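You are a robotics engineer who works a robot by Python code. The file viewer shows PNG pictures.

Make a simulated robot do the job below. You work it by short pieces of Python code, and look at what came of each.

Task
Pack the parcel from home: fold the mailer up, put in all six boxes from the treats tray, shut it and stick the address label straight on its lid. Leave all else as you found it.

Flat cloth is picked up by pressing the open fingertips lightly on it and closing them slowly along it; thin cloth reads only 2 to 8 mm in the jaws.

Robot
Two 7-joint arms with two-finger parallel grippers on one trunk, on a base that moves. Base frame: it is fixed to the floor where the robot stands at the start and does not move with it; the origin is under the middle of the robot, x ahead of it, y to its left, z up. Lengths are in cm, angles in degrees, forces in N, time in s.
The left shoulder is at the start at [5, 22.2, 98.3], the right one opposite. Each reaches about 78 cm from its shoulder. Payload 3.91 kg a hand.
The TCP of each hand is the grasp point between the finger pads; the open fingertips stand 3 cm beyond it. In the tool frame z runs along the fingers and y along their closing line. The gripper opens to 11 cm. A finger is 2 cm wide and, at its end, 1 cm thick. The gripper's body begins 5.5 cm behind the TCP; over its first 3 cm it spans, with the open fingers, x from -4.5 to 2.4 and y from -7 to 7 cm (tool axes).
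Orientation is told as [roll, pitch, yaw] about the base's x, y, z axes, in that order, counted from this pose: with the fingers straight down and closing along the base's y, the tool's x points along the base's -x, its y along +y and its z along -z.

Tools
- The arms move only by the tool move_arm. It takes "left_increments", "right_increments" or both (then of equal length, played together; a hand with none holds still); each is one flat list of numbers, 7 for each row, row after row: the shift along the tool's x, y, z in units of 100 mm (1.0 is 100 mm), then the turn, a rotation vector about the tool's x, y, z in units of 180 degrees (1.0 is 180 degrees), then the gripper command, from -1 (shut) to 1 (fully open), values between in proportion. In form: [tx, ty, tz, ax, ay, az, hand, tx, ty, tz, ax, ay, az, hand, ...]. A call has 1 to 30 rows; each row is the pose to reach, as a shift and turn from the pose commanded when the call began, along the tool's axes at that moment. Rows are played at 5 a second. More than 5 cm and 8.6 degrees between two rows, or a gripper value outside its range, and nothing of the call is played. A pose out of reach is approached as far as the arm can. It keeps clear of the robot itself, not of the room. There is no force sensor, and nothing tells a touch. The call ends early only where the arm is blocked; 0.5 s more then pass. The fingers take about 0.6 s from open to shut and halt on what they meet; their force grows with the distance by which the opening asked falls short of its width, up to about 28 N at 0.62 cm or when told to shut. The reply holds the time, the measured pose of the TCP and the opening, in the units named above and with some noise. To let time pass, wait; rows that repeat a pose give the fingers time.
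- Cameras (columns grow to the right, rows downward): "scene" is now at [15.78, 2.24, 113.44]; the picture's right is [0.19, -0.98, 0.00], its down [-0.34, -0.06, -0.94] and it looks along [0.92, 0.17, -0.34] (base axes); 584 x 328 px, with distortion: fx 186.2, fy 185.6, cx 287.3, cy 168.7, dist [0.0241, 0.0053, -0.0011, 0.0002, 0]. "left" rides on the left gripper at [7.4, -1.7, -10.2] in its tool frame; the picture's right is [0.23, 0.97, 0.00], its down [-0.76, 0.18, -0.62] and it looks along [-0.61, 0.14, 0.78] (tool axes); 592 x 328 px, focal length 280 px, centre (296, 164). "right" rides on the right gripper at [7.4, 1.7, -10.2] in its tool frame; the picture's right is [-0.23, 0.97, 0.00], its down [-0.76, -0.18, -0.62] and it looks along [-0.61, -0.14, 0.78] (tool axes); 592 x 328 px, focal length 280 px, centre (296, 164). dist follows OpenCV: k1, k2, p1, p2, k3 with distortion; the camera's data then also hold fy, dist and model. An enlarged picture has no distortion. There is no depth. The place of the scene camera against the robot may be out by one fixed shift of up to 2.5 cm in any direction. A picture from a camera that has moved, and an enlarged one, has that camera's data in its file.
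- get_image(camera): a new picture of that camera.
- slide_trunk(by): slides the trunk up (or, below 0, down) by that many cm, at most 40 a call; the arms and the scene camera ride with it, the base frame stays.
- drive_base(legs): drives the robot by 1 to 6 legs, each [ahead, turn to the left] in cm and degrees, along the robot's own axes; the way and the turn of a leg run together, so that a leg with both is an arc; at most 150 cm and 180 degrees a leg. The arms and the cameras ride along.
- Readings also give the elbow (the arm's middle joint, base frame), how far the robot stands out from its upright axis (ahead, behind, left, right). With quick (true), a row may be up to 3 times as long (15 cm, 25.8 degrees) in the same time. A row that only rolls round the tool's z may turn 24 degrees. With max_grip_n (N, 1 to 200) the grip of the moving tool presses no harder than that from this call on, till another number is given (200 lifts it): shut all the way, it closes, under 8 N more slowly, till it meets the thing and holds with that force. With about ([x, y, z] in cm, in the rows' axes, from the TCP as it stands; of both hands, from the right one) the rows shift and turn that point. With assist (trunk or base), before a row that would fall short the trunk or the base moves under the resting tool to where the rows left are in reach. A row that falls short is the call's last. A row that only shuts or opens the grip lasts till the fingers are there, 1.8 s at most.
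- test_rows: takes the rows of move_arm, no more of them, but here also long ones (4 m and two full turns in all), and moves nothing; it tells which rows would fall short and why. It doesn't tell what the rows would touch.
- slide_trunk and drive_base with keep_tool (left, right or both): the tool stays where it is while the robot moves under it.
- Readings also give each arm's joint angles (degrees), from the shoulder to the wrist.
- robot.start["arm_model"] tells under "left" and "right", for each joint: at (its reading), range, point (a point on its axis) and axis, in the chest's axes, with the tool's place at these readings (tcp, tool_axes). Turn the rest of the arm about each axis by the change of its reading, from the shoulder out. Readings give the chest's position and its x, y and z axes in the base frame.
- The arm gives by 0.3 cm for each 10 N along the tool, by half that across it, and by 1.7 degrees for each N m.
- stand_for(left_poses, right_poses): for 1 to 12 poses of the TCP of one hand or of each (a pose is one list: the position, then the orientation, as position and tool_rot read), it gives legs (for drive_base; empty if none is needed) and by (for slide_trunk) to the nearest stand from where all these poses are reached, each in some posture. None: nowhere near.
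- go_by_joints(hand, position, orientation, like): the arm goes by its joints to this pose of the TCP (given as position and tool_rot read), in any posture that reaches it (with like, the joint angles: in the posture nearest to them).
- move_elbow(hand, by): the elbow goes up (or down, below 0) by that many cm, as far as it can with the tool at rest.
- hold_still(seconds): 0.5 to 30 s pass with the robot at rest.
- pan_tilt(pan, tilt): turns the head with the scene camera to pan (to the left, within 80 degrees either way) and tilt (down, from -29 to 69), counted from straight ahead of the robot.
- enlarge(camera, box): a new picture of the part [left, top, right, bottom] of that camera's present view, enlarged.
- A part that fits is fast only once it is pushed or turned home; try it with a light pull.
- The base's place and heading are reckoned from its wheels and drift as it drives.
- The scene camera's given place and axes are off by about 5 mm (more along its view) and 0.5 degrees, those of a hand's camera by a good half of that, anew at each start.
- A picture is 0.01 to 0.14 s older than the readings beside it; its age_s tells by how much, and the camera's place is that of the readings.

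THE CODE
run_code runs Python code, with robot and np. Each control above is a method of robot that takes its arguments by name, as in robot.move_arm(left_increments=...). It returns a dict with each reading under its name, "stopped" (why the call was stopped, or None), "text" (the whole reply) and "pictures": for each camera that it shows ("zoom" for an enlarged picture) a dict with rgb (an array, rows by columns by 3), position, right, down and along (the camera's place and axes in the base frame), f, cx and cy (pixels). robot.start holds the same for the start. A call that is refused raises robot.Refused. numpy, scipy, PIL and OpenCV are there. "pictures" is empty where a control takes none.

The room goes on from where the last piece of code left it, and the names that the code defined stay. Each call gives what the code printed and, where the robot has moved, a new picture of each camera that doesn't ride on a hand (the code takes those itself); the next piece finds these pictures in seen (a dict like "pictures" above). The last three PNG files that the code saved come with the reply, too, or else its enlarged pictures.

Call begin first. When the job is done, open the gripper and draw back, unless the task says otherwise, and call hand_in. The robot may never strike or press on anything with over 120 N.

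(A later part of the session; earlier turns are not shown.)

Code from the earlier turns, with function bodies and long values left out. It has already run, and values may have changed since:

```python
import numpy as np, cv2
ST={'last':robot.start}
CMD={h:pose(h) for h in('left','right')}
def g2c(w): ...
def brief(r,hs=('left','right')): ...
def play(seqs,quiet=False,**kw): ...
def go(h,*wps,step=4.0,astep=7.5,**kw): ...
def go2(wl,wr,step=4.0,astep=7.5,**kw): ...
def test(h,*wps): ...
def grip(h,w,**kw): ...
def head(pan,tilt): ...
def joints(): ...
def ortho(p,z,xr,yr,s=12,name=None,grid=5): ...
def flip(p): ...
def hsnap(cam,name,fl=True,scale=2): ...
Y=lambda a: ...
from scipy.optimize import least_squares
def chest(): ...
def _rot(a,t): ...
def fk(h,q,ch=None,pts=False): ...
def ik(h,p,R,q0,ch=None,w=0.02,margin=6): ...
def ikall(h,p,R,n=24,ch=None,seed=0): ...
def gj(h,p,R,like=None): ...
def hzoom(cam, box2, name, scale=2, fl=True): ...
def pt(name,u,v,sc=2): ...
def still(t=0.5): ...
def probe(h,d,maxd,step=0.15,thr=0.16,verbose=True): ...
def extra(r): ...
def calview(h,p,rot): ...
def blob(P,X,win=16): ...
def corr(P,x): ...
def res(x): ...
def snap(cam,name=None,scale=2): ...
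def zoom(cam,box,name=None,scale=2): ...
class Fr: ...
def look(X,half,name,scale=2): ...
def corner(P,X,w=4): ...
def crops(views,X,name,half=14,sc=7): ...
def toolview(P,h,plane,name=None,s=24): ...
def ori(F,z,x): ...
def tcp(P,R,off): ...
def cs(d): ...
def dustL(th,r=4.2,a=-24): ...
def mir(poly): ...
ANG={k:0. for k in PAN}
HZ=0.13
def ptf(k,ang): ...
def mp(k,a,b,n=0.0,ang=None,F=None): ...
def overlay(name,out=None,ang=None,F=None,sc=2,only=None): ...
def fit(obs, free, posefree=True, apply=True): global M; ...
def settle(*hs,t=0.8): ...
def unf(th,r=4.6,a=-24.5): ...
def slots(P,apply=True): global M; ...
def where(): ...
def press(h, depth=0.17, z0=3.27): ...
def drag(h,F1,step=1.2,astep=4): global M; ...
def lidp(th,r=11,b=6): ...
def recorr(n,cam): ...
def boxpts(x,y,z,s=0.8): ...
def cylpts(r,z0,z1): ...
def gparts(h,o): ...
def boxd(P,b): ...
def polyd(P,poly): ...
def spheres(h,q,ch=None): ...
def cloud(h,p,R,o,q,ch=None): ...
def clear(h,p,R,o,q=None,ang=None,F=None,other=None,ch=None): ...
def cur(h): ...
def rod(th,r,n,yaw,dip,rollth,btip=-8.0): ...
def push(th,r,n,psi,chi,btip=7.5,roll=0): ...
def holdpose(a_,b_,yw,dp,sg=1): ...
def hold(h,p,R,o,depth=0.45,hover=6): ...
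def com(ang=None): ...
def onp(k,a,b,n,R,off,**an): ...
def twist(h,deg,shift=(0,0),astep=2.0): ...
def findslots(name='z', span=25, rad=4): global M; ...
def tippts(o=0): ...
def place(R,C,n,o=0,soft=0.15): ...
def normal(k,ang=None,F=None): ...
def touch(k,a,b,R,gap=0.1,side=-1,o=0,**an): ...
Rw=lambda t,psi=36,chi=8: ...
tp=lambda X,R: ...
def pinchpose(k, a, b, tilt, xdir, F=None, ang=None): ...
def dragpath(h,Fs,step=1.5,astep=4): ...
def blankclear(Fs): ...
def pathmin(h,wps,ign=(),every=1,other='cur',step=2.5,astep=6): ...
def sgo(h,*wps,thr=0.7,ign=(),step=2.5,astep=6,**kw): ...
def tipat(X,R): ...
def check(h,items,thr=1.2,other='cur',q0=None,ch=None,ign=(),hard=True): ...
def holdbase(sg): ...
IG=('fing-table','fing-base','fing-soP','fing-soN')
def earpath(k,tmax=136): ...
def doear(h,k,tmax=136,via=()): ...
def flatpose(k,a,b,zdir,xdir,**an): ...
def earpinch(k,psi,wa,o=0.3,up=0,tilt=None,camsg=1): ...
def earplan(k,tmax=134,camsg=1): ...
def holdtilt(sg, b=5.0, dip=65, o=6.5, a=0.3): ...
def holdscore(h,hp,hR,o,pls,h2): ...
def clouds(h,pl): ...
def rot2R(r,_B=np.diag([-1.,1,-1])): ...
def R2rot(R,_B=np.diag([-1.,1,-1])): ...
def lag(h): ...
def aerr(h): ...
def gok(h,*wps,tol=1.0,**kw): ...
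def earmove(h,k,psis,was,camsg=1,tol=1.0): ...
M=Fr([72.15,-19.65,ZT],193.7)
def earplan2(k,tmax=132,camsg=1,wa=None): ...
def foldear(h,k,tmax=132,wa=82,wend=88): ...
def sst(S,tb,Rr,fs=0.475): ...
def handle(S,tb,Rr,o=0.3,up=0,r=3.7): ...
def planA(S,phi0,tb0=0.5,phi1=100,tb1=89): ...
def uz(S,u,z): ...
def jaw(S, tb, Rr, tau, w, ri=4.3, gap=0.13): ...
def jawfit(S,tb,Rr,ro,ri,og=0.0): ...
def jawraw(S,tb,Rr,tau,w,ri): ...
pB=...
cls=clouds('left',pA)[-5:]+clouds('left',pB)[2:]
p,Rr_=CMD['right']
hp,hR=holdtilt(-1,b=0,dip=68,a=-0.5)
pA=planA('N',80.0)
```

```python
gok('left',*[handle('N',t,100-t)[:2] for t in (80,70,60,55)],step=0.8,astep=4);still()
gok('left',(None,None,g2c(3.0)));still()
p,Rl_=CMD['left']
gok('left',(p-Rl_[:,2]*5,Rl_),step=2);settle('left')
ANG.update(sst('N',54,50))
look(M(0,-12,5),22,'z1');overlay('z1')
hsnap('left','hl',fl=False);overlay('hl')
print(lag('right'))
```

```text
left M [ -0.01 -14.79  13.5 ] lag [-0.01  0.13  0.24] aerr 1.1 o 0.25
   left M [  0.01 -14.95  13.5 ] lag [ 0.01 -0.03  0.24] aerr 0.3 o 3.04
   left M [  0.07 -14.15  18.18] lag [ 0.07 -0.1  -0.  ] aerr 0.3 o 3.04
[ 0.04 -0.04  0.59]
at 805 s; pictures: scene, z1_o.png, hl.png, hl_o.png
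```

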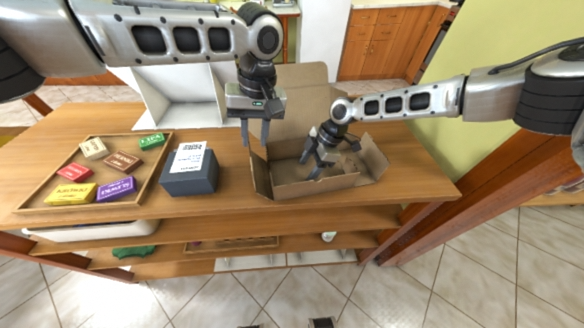

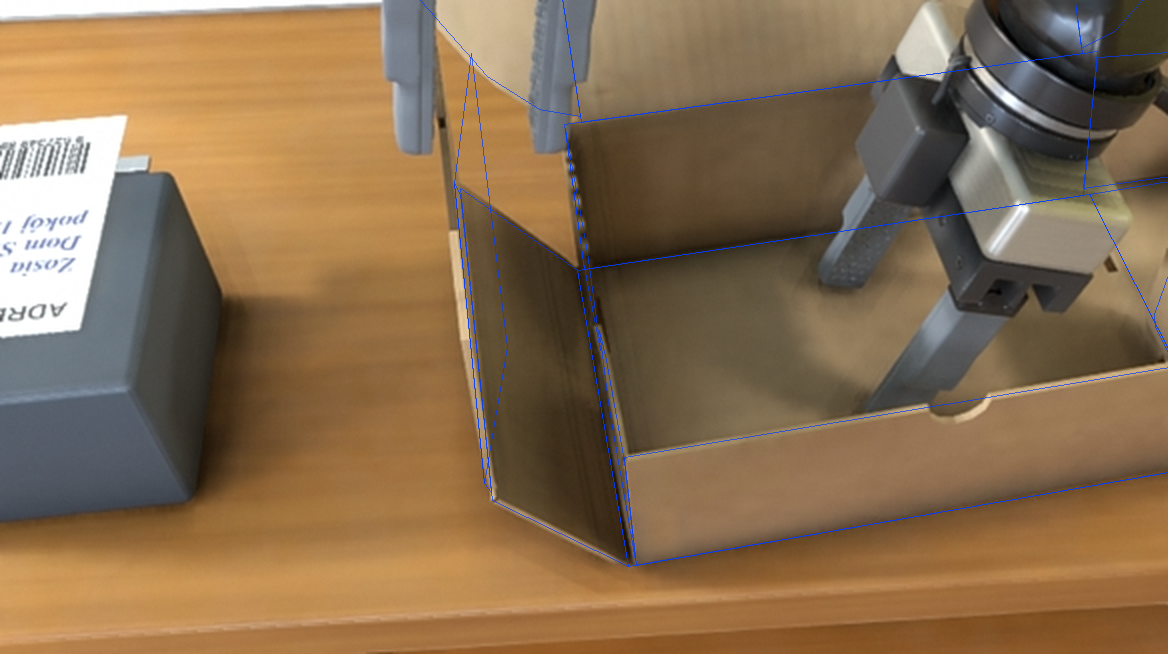

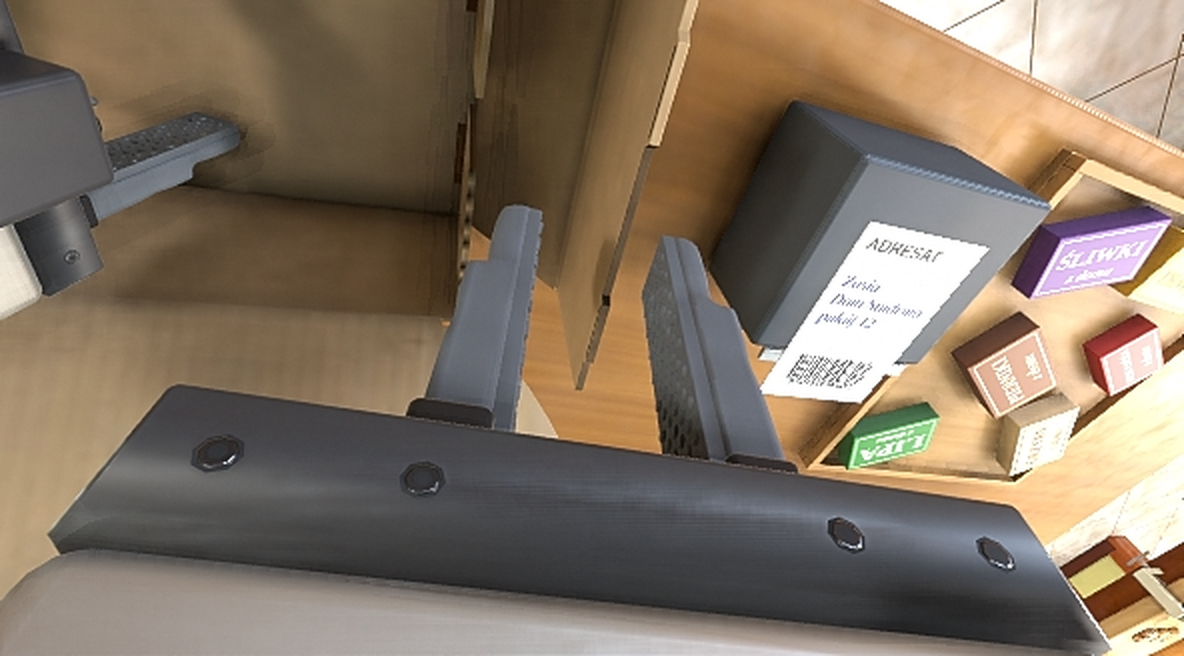

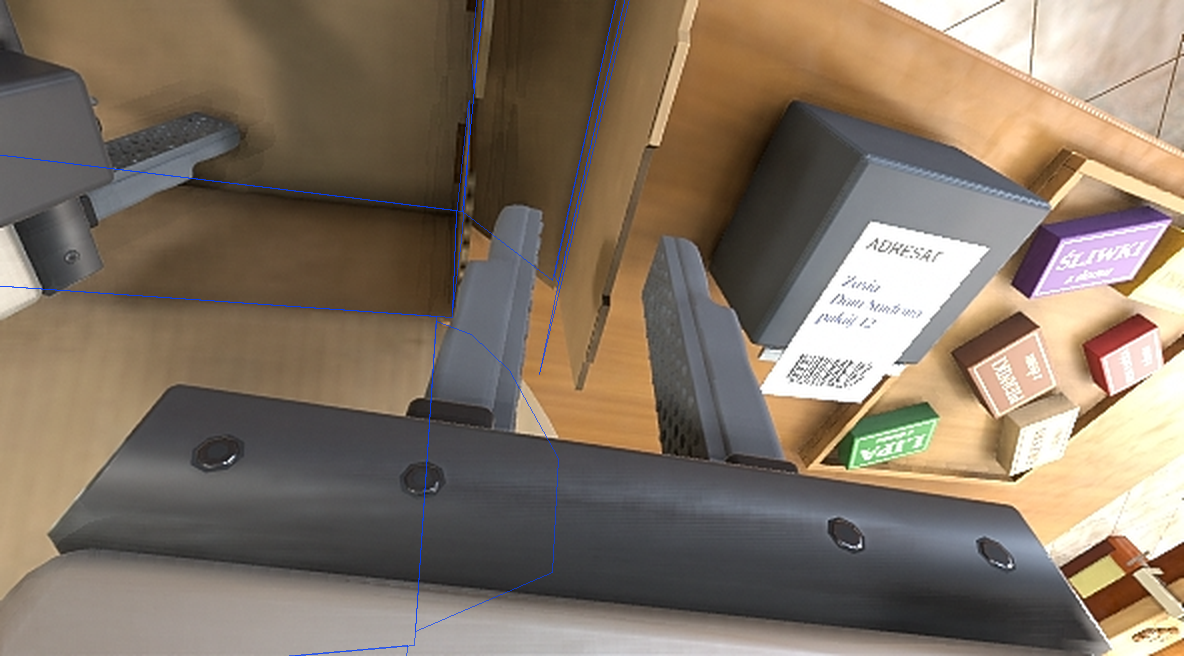

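```python
ANG.update(sst('N',54,39))
from scipy.optimize import brentq
def jawW(S,tb,Rr,w,ri=4.3,og=0.0):
    tau=brentq(lambda t:jawraw(S,tb,Rr,t,w,ri)[1]-og,-5,48) if (jawraw(S,tb,Rr,-5,w,ri)[1]-og)*(jawraw(S,tb,Rr,48,w,ri)[1]-og)<0 else None
    return tau
def planB(S):
    ph1=[jaw(S,tb,Rr,35,5.4) for tb,Rr in [(54,39),(62,47),(70,57),(76,68),(80,80),(82,88)]]
    ph2=[]
    for tb,Rr,ro in [(85,96,5.6),(88,106,5.4),(88.5,118,5.0),(88.5,131,4.5),(88.5,144,4.1)]:
        tau,w=jawfit(S,tb,Rr,ro,4.3);ph2.append(jaw(S,tb,Rr,tau,w)+(round(tau,1),))
    return ph1,ph2
ph1,ph2=planB('N')
for x in ph1+ph2: print(M.inv(x[0]).round(2),round(x[2],2),x[4:])
check('left',[x[:4] for x in ph1+ph2],thr=1.5)
st=jaw('N',54,39,35,5.4,gap=1.3)
p,Rl_=CMD['left']
sgo('left',(p+np.array([0,0,2]),Rl_),(st[0]+np.array([0,0,6.5])+M.R@np.array([0,-1,0]),st[1],g2c(5.4)),st[:2],ign=IG,thr=0.6)
settle('left')
look(M(0,-12,5),22,'z1');overlay('z1')
```

```text
[ -0.   -20.77  11.18] 5.4 ((np.float64(11.36), np.float64(3.38)),)
[  0.   -18.62  11.6 ] 5.4 ((np.float64(10.12), np.float64(2.83)),)
[  0.   -16.29  11.53] 5.4 ((np.float64(8.75), np.float64(2.05)),)
[ -0.   -14.28  10.99] 5.4 ((np.float64(7.47), np.float64(1.14)),)
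[ -0.   -12.88  10.2 ] 5.4 ((np.float64(6.33), np.float64(0.41)),)
[ -0.   -12.26   9.52] 5.4 ((np.float64(5.56), np.float64(0.11)),)
[  0.   -11.39   9.41] 5.07 ((np.float64(5.6), np.float64(-0.0)), np.float64(25.7))
[  0.   -10.62   8.99] 4.84 ((np.float64(5.4), np.float64(0.0)), np.float64(16.6))
[ -0.   -10.38   8.39] 4.5 ((np.float64(5.0), np.float64(-0.0)), np.float64(10.7))
[ -0.   -10.37   7.72] 3.99 ((np.float64(4.5), np.float64(-0.0)), np.float64(6.2))
[ -0.   -10.42   7.15] 3.32 ((np.float64(4.1), np.float64(-0.0)), np.float64(0.9))
0  [ 78  47 -90  98 103 -54  50] {'fing-siN': -0.1}
1  [ 79  44 -91  98 102 -53  53] {'fing-siN': -0.1}
2  [ 80  40 -91  96 100 -53  56] {'fing-siN': -0.0}
3  [ 79  37 -92  94  99 -52  58] {'fing-soN': 1.1, 'fing-spN': 1.1, 'fing-siN': 0.0}
4  [ 79  34 -92  93  98 -51  59] {'fing-soN': 0.4, 'fing-spN': 0.8, 'fing-siN': 0.0}
5  [ 78  33 -93  92  97 -50  59] {'fing-efN': 1.2, 'fing-ebN': 1.3, 'fing-soN': 0.1, 'fing-spN': 0.9, 'fing-siN': -0.0}
6  [ 83  27 -96  89  94 -57  66] {'fing-efN': 0.8, 'fing-ebN': 1.0, 'fing-soN': 0.0, 'fing-spN': 0.6, 'fing-siN': -0.0}
7  [ 86  20 -99  85  93 -63  70] {'fing-efN': 0.5, 'fing-ebN': 0.7, 'fing-soN': -0.0, 'fing-spN': 0.5, 'fing-siN': -0.0}
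8  [  87   16 -101   81   92  -68   71] {'fing-efN': 0.4, 'fing-ebN': 0.6, 'fing-soN': 0.0, 'fing-spN': 0.4, 'fing-siN': -0.0}
9  [  87   13 -103   79   92  -71   72] {'fing-efN': 0.4, 'fing-ebN': 0.5, 'fing-soN': 0.0, 'fing-spN': 0.3, 'fing-siN': -0.0}
10  [  88   10 -104   75   92  -74   72] {'fing-efN': 0.4, 'fing-ebN': 0.5, 'fing-soN': -0.0, 'fing-spN': -0.0, 'fing-siN': -0.1}
  path left 12 {'fing-siN': (1.1, 11)} ik 0.0 [ 78  49 -89  99 103 -55  48]
l [66.95, 1.72, 95.46] [-35.0, -0.2, 13.8] o=5.35 t=808.7 err [[-0.0, 0.06, 0.19]]
at 809 s; pictures: scene, z1.png, z1_o.png
```

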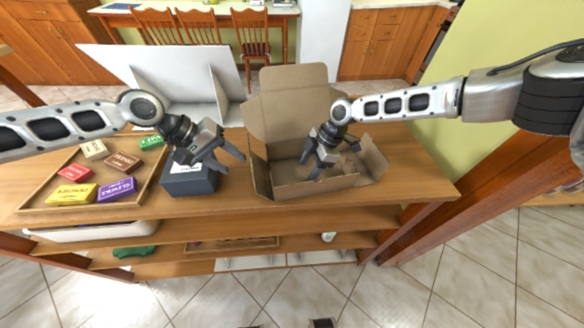

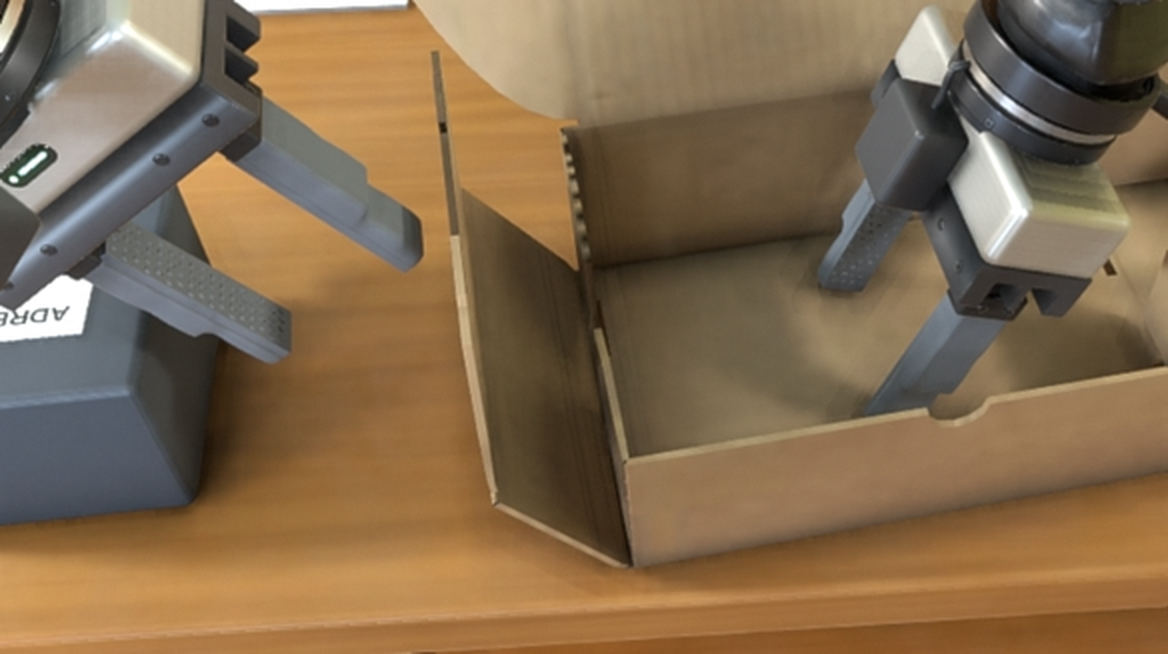

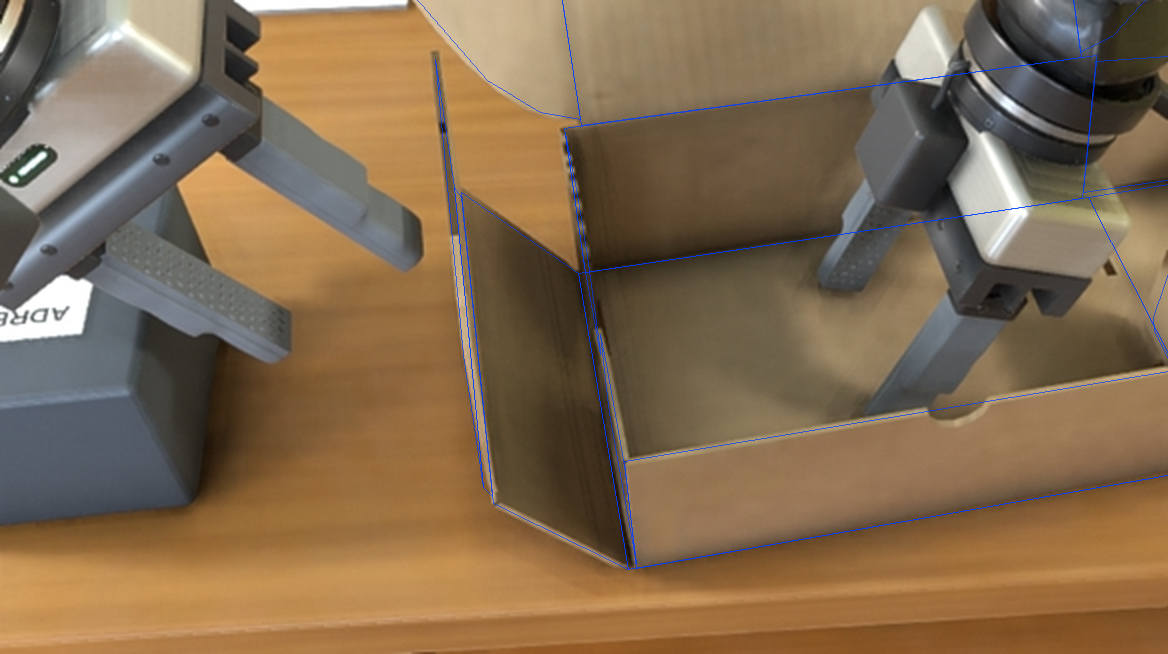

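```python
gok('left',*[x[:2] for x in ph1[:5]],step=0.7,astep=4,max_grip_n=200);still()
print(lag('right'))
look(M(0,-12,5),18,'z1');overlay('z1',ang={**ANG,**ph1[4][3]})
hsnap('left','hl',fl=False);overlay('hl',ang={**ANG,**ph1[4][3]})
```

```text
left M [ -0.27 -12.81  10.23] lag [-0.27  0.07  0.03] aerr 0.2 o 5.37
[ 0.04 -0.04  0.59]
at 814 s; pictures: scene, z1_o.png, hl.png, hl_o.png
```

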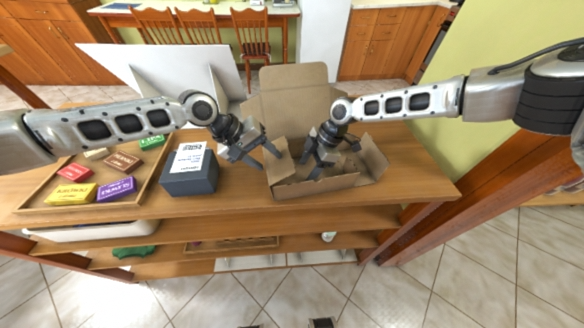

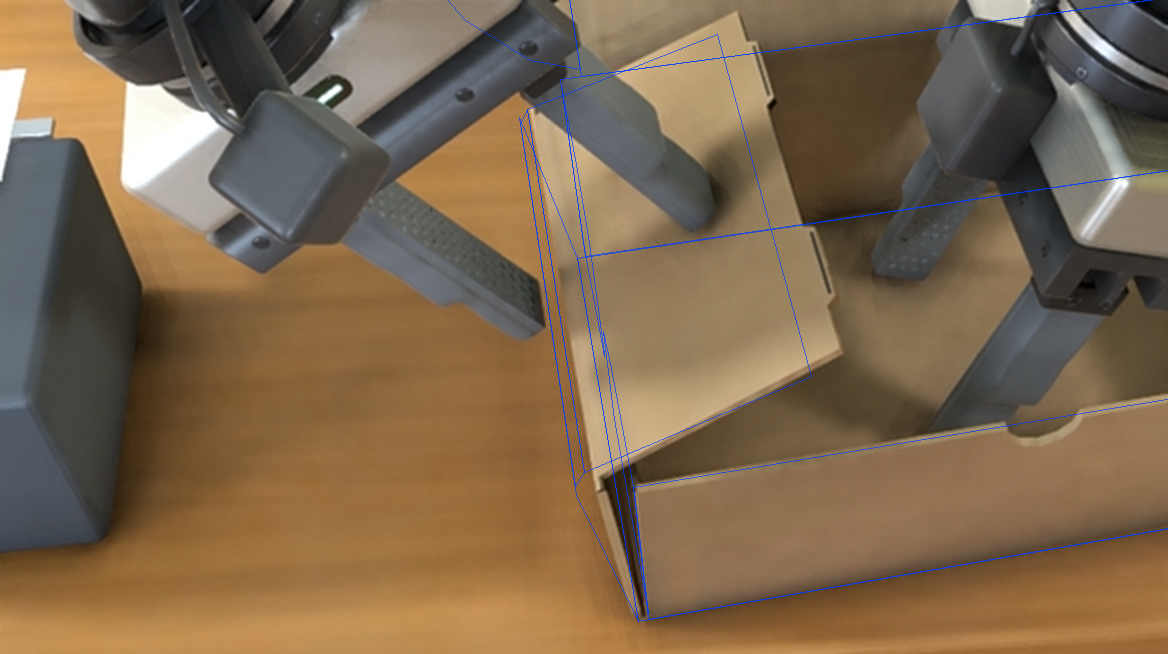

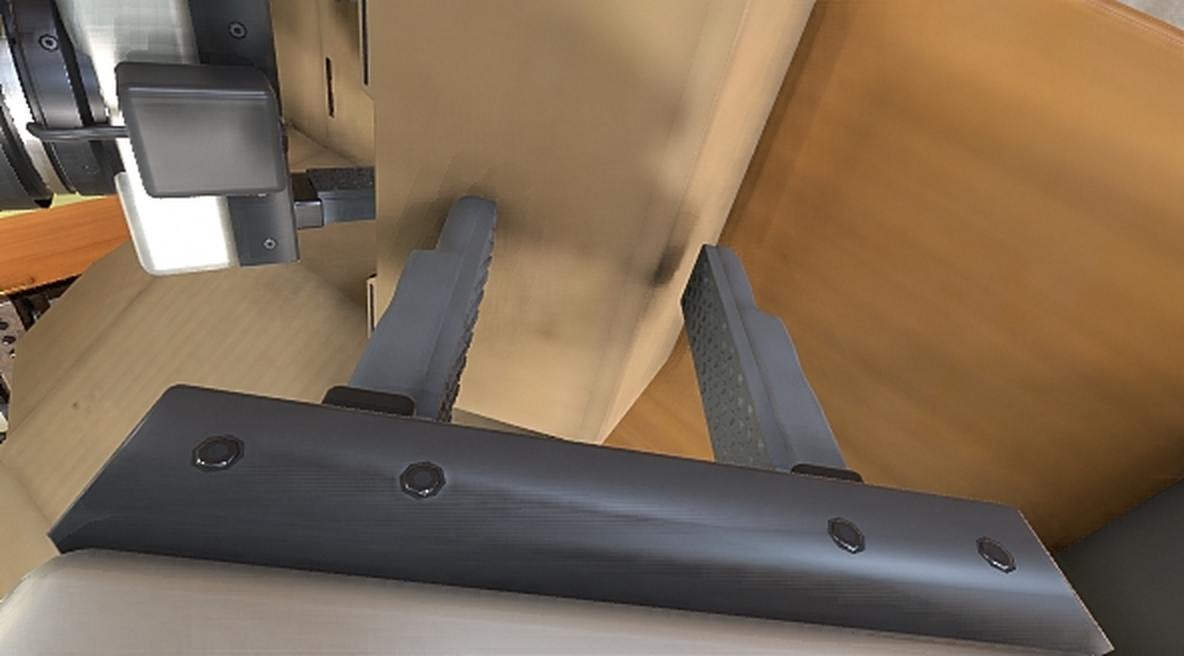

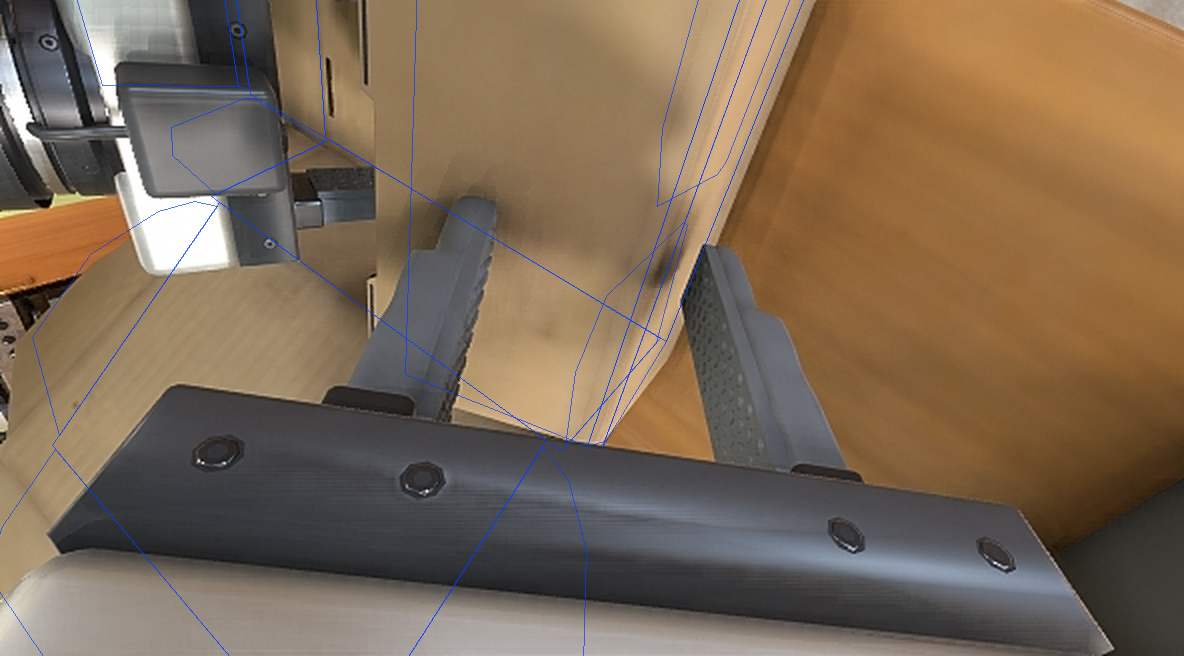

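```python
def seqB(S):
    out=[]
    for tb,Rr,w in [(85,96,5.05),(88,106,4.7),(88.5,118,4.35),(88.5,131,3.95),(88.5,144,3.3)]:
        f=lambda t:jawraw(S,tb,Rr,t,w,4.3)[1]
        ts=np.arange(0,40,0.5);t=ts[np.argmin([abs(f(t)) for t in ts])]
        x=jaw(S,tb,Rr,t,w);out.append(x);print(tb,Rr,w,t,x[4])
    return out
sB=seqB('N')
gok('left',ph1[5][:2],(sB[0][0],sB[0][1],g2c(5.05)),step=0.6,astep=3)
gok('left',(ph2[1][0],ph2[1][1],g2c(4.7)),step=0.6,astep=3);still()
print(lag('right'))
look(M(0,-12,5),18,'z1');overlay('z1',ang={**ANG,**ph2[1][3]})
hsnap('left','hl',fl=False)
```

```text
85 96 5.05 25.0 (np.float64(5.67), np.float64(0.01))
88 106 4.7 10.0 (np.float64(5.99), np.float64(-0.0))
88.5 118 4.35 0.0 (np.float64(5.88), np.float64(-0.07))
88.5 131 3.95 1.0 (np.float64(4.88), np.float64(-0.02))
88.5 144 3.3 2.0 (np.float64(4.03), np.float64(-0.02))
   left M [ -0.23 -11.45   9.72] lag [-0.23 -0.09  0.26] aerr 0.8 o 5.04
   left M [ -0.18 -10.88   9.58] lag [-0.18 -0.25  0.59] aerr 0.6 o 4.67
[ 0.04 -0.04  0.59]
at 817 s; pictures: scene, z1.png, z1_o.png, hl.png
```

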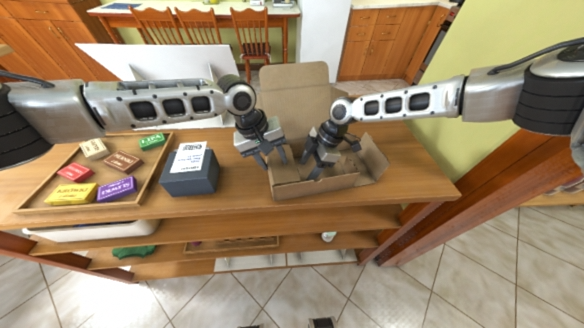

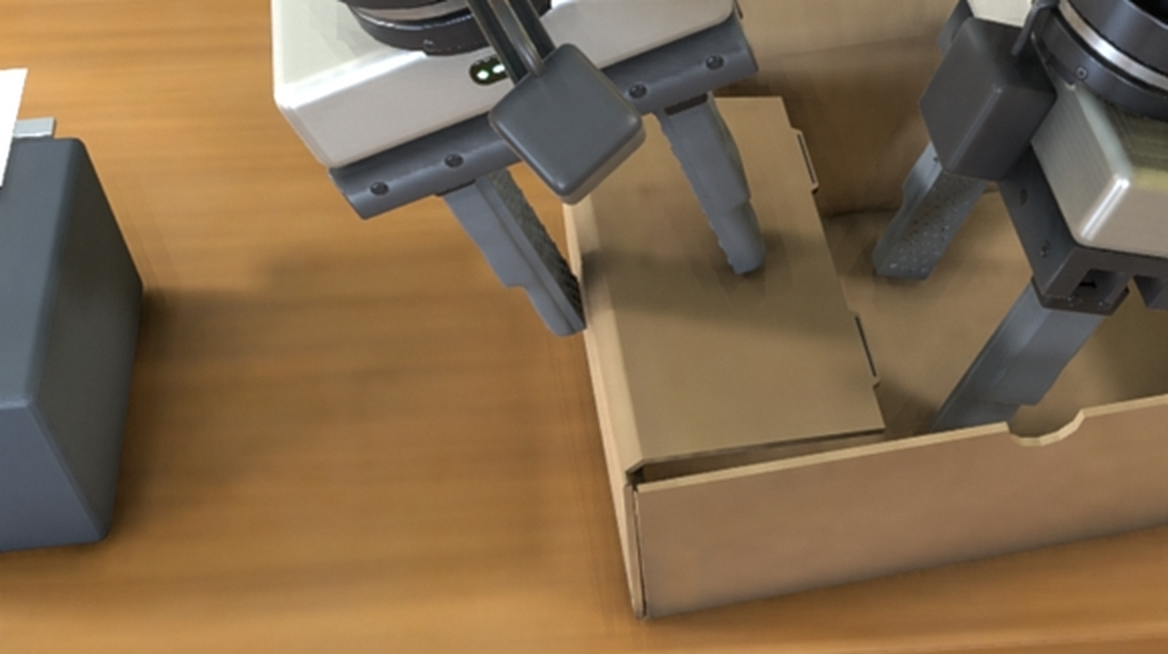

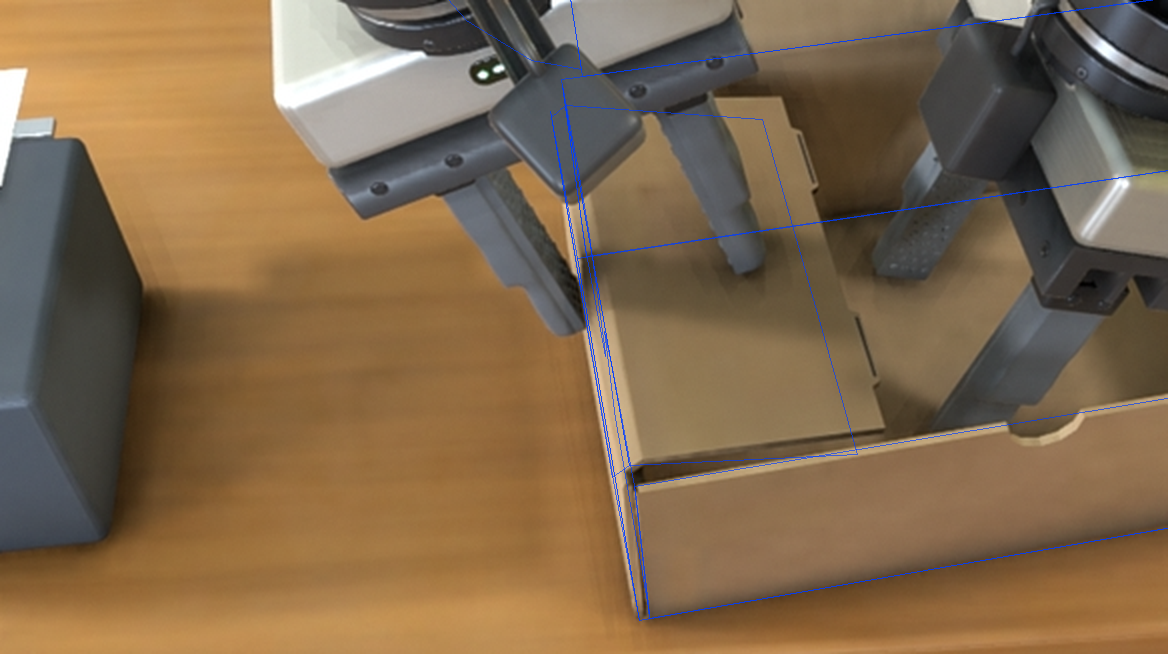

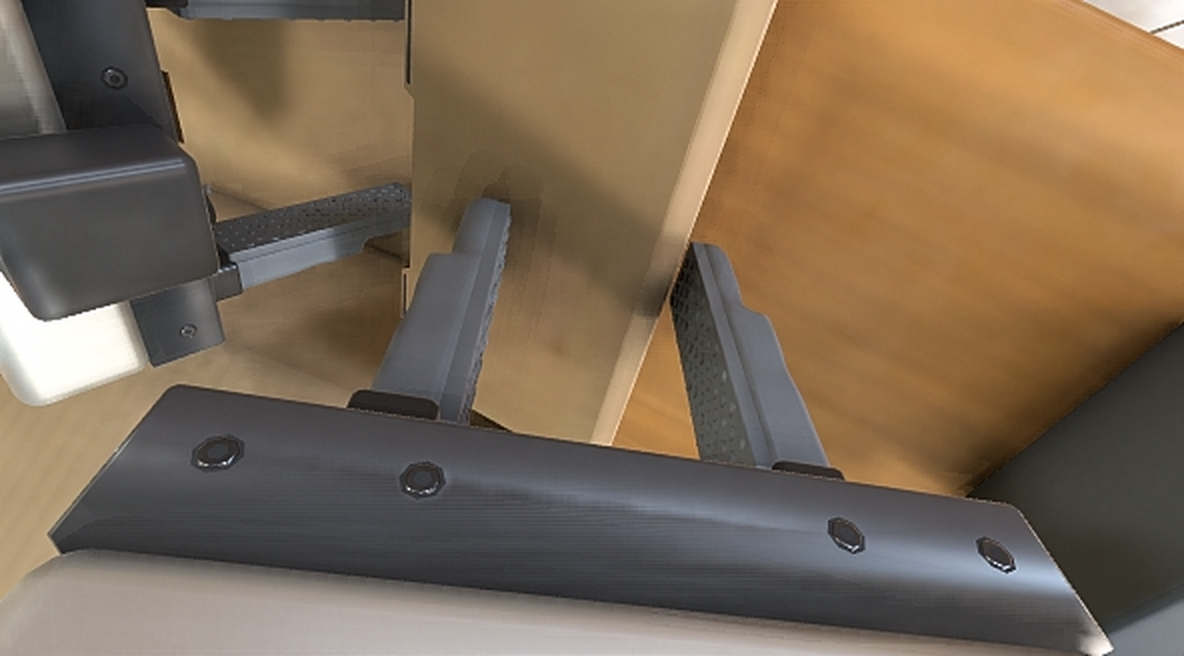

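```python
hsnap('right','hr',fl=True)
look(M(7,-9,7),7,'z2')
print(lag('left'))
```

```text
[0.13 0.25 0.46]
at 817 s; pictures: hr.png, z2.png
```

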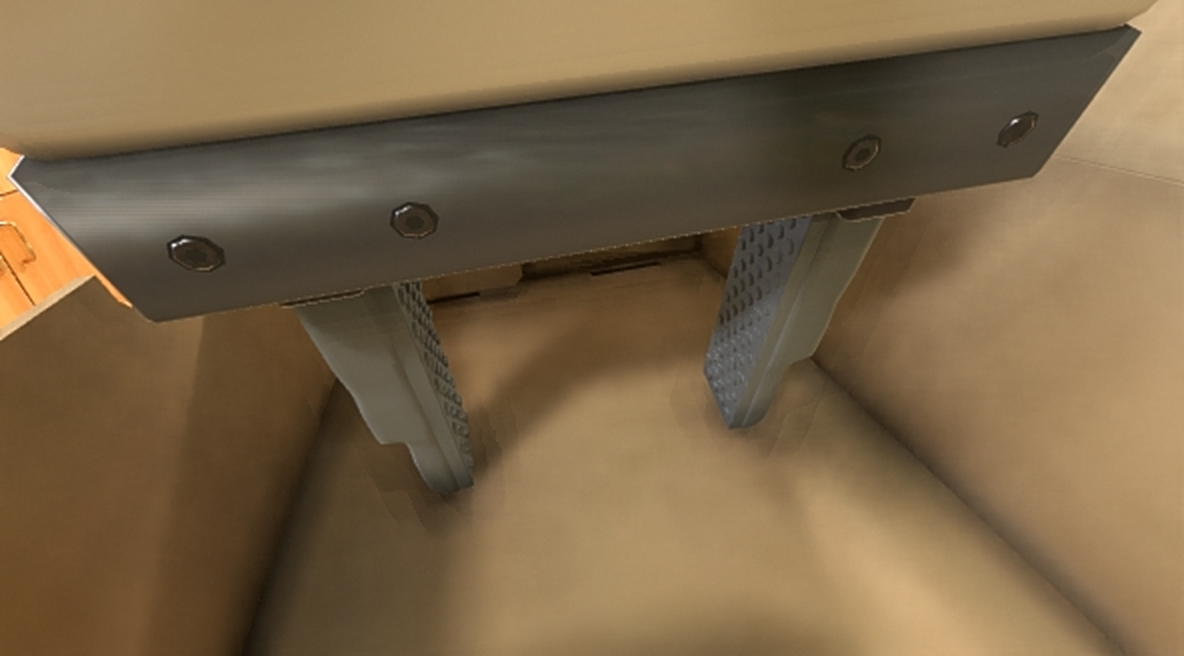

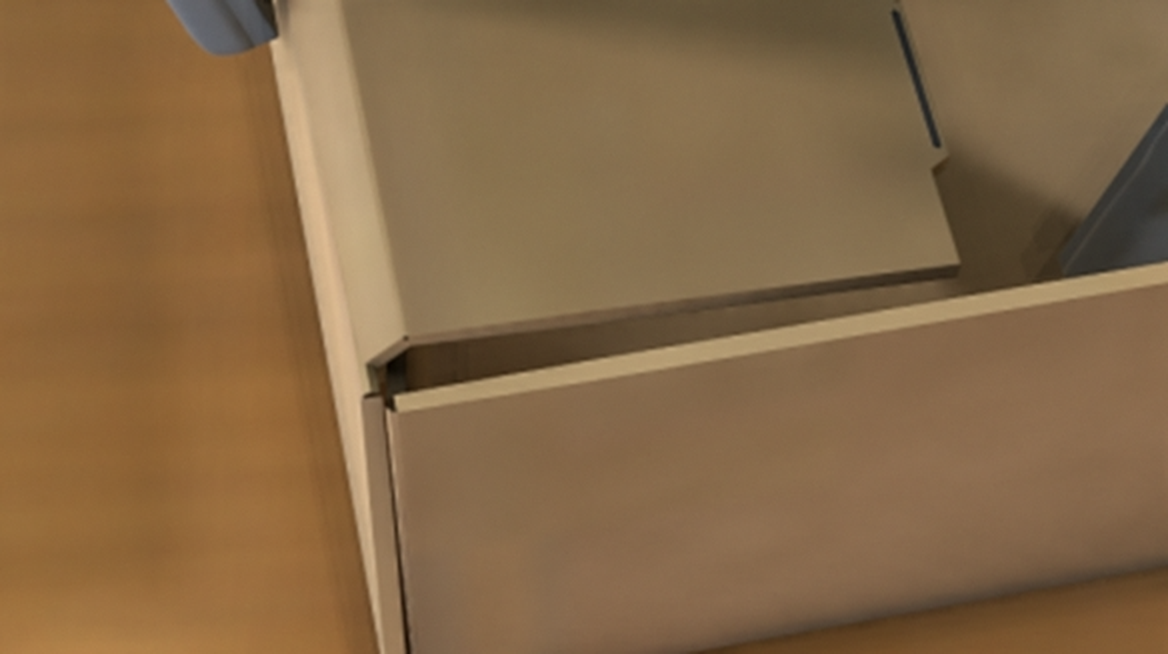

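```python
offN=M.R@np.array([0,-0.2,0])
x=ph2[2]
gok('left',(ph2[1][0]+offN,ph2[1][1]),(x[0]+offN,x[1]),step=0.4,astep=2.5,tol=1.2);still()
print(M.R.T@lag('left'),lag('right'))
look(M(0,-12,5),18,'z1');overlay('z1',ang={**ANG,**x[3]})
hsnap('right','hr',fl=True)
```

```text
left M [ -0.18 -10.56   8.69] lag [-0.18  0.02  0.3 ] aerr 0.4 o 4.71
[-0.25  0.21  0.09] [ 0.04 -0.04  0.59]
at 819 s; pictures: scene, z1.png, z1_o.png, hr.png
```

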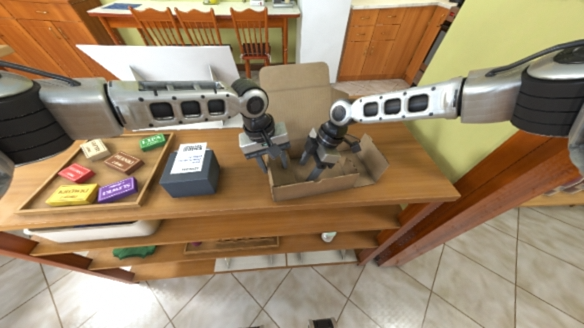

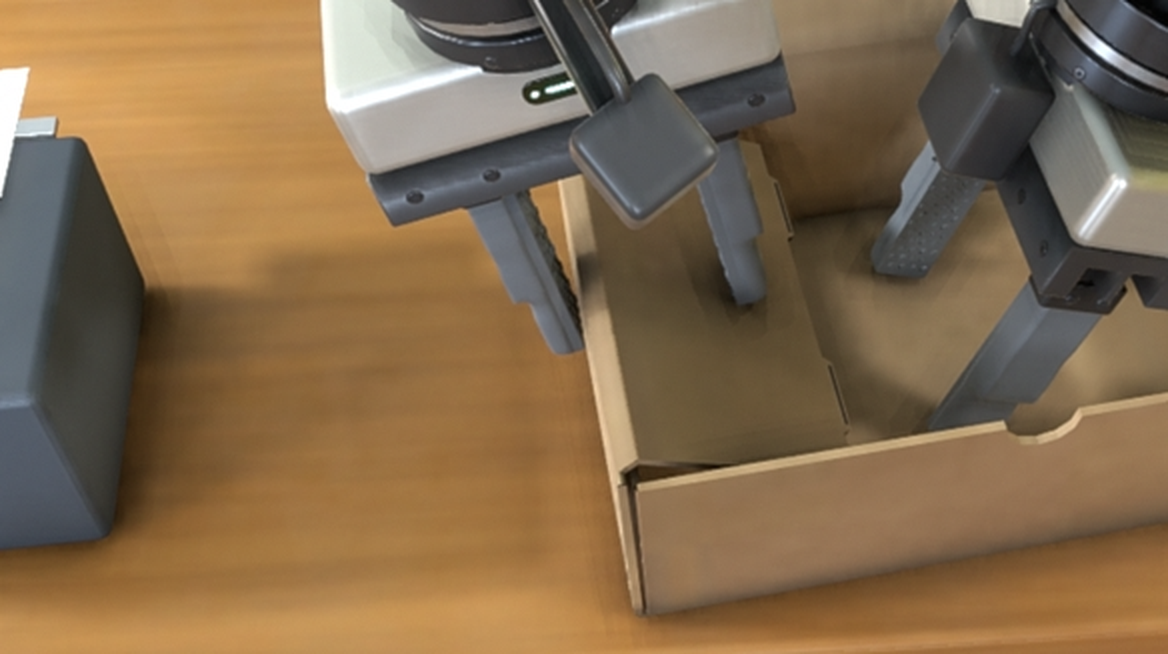

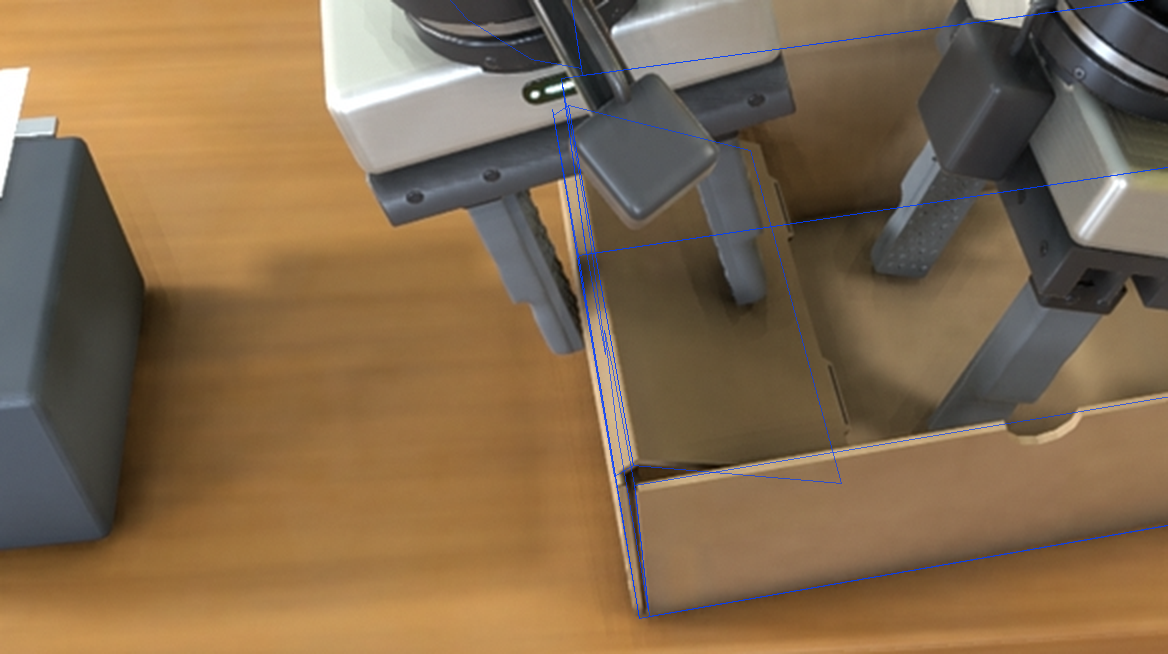

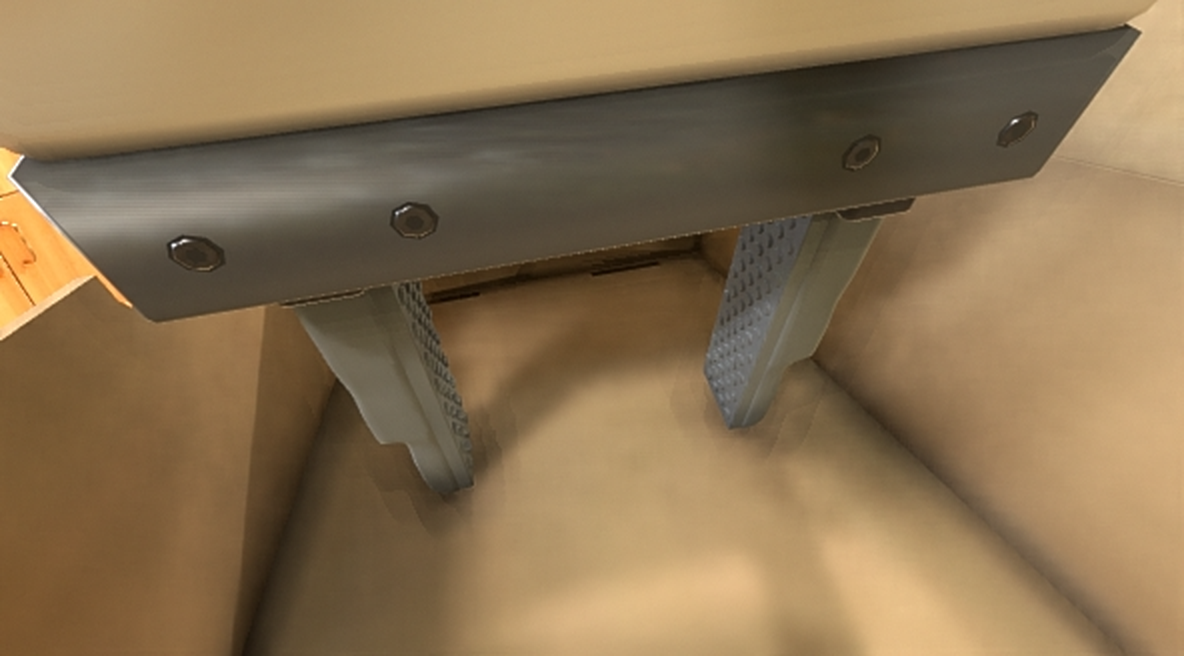

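```python
def vpose(S,uo,w,zt,a=0,tau=0):
    sg=1 if S=='P' else -1;c,s=cs(tau);Rm=ori(M,[0,-sg*s,-c],[1,0,0])
    return tcp(M(a,sg*(uo-w/2*c),zt+w/2*s),Rm,[0,0,3]),Rm,g2c(w)
x=ph2[3];gok('left',(x[0]+offN,x[1],g2c(4.25)),step=0.4,astep=2.5,tol=1.2)
gok('left',vpose('N',12.25,3.6,4.3)+(2,),step=0.4,astep=2.5,tol=1.2)
gok('left',vpose('N',12.2,3.2,3.7)+(2,),vpose('N',12.2,2.7,3.2)+(2,),step=0.4,tol=1.2);still()
print(M.R.T@lag('left'),lag('right'))
look(M(0,-12,5),18,'z1');overlay('z1',ang={**ANG,**sst('N',89,157)})
hsnap('right','hr',fl=True);hsnap('left','hl',fl=False)
```

```text
left M [ -0.15 -10.39   7.98] lag [-0.15  0.18  0.26] aerr 0.2 o 4.17
   left M [ -0.19 -10.27   7.57] lag [-0.19  0.18  0.27] aerr 0.5 o 3.62
   left M [ -0.21 -10.93   7.04] lag [-0.21 -0.08  0.84] aerr 0.4 o 2.44
[-0.14 -0.01  0.15] [ 0.05 -0.06  0.59]
at 823 s; pictures: scene, z1_o.png, hr.png, hl.png
```

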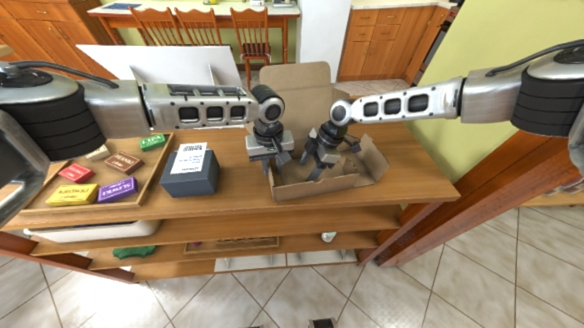

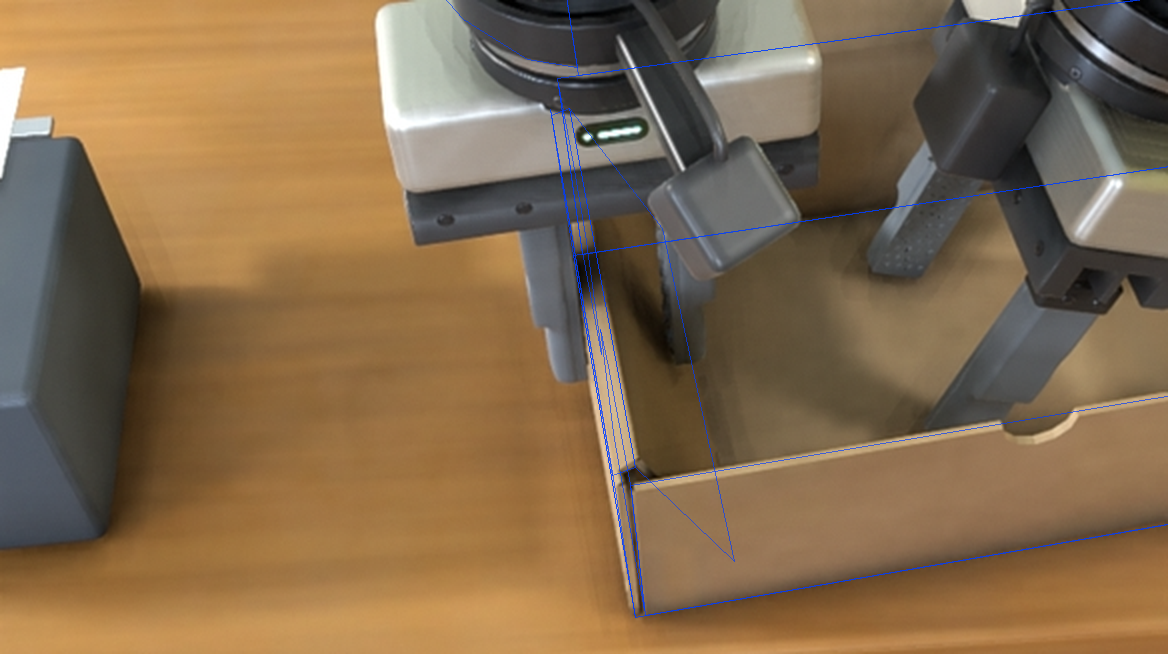

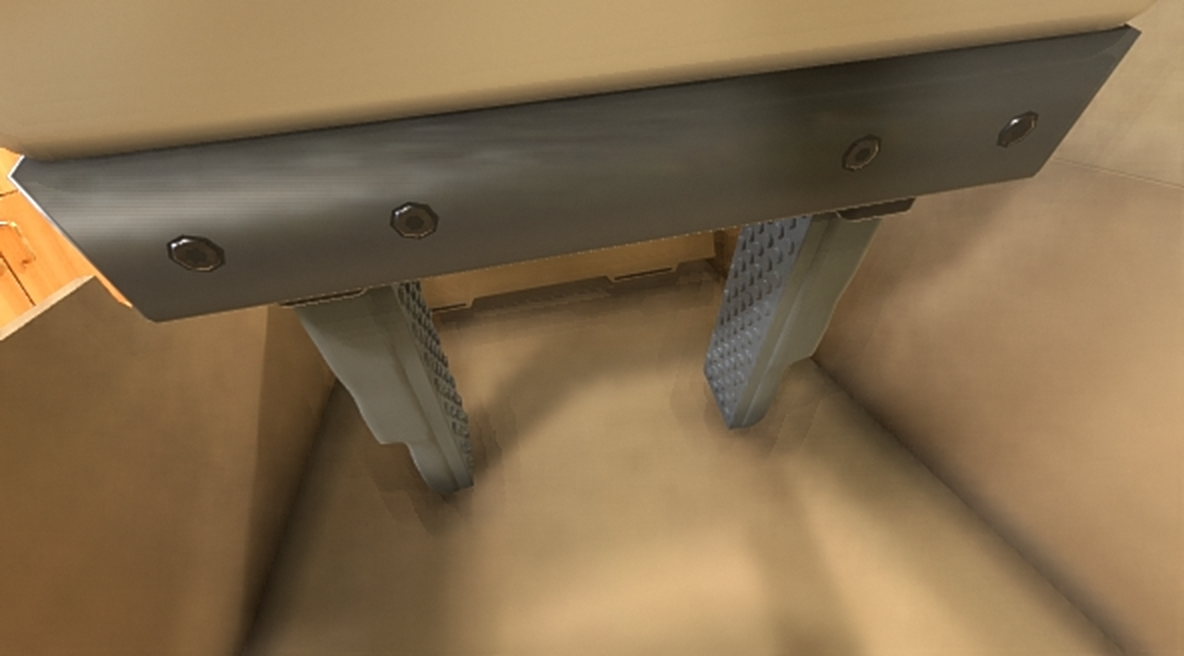

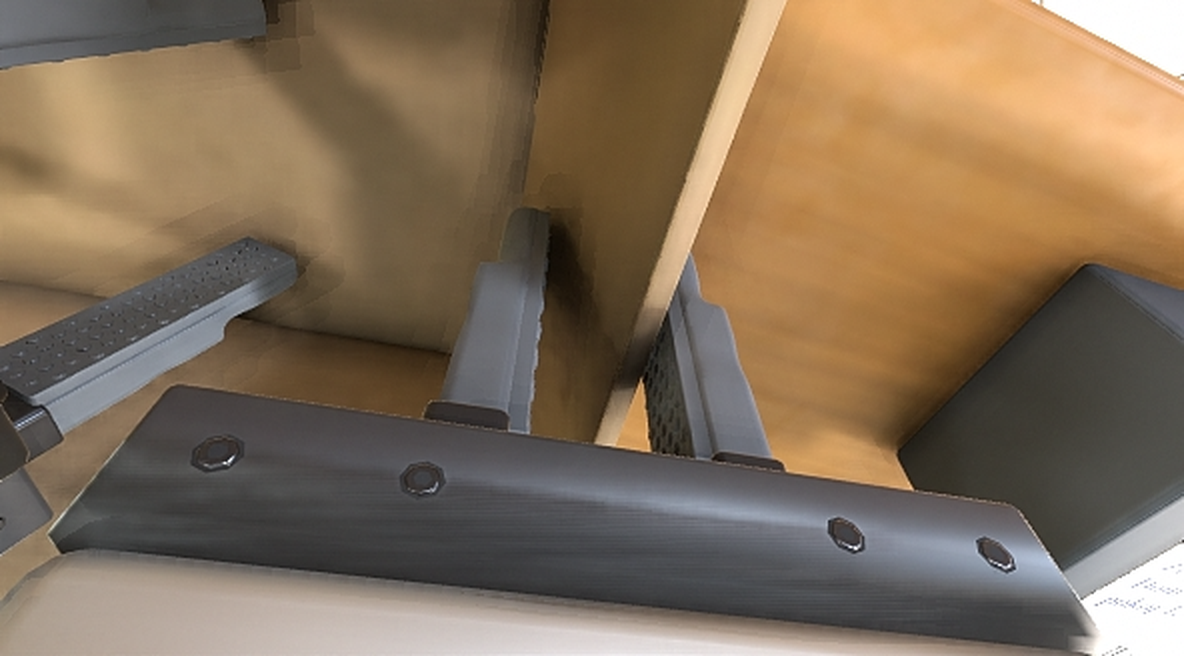

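```python
gok('left',vpose('N',12.2,2.7,2.5)+(3,),step=0.4,tol=1.2);still()
gok('left',vpose('N',12.15,2.1,2.2)+(3,),step=0.4,tol=1.2);still()
gok('left',vpose('N',12.05,1.5,2.1)+(3,),step=0.4,tol=1.2);still()
print(M.R.T@lag('left'),lag('right'),ST['last']['left_opening'])
hsnap('right','hr',fl=True)
zoom('right',[200,150,400,262],'hz')
look(M(0,-12,5),14,'z1')
```

```text
left M [ -0.15 -10.64   5.54] lag [-0.15  0.21  0.04] aerr 0.3 o 2.66
   left M [ -0.2  -11.08   5.27] lag [-0.2   0.02  0.07] aerr 0.2 o 2.07
   left M [ -0.17 -11.25   5.03] lag [-0.17  0.05 -0.07] aerr 0.1 o 1.54
[-0.17  0.05 -0.07] [0.05 0.03 0.57] 1.54
at 829 s; pictures: scene, hr.png, hz.png, z1.png
```

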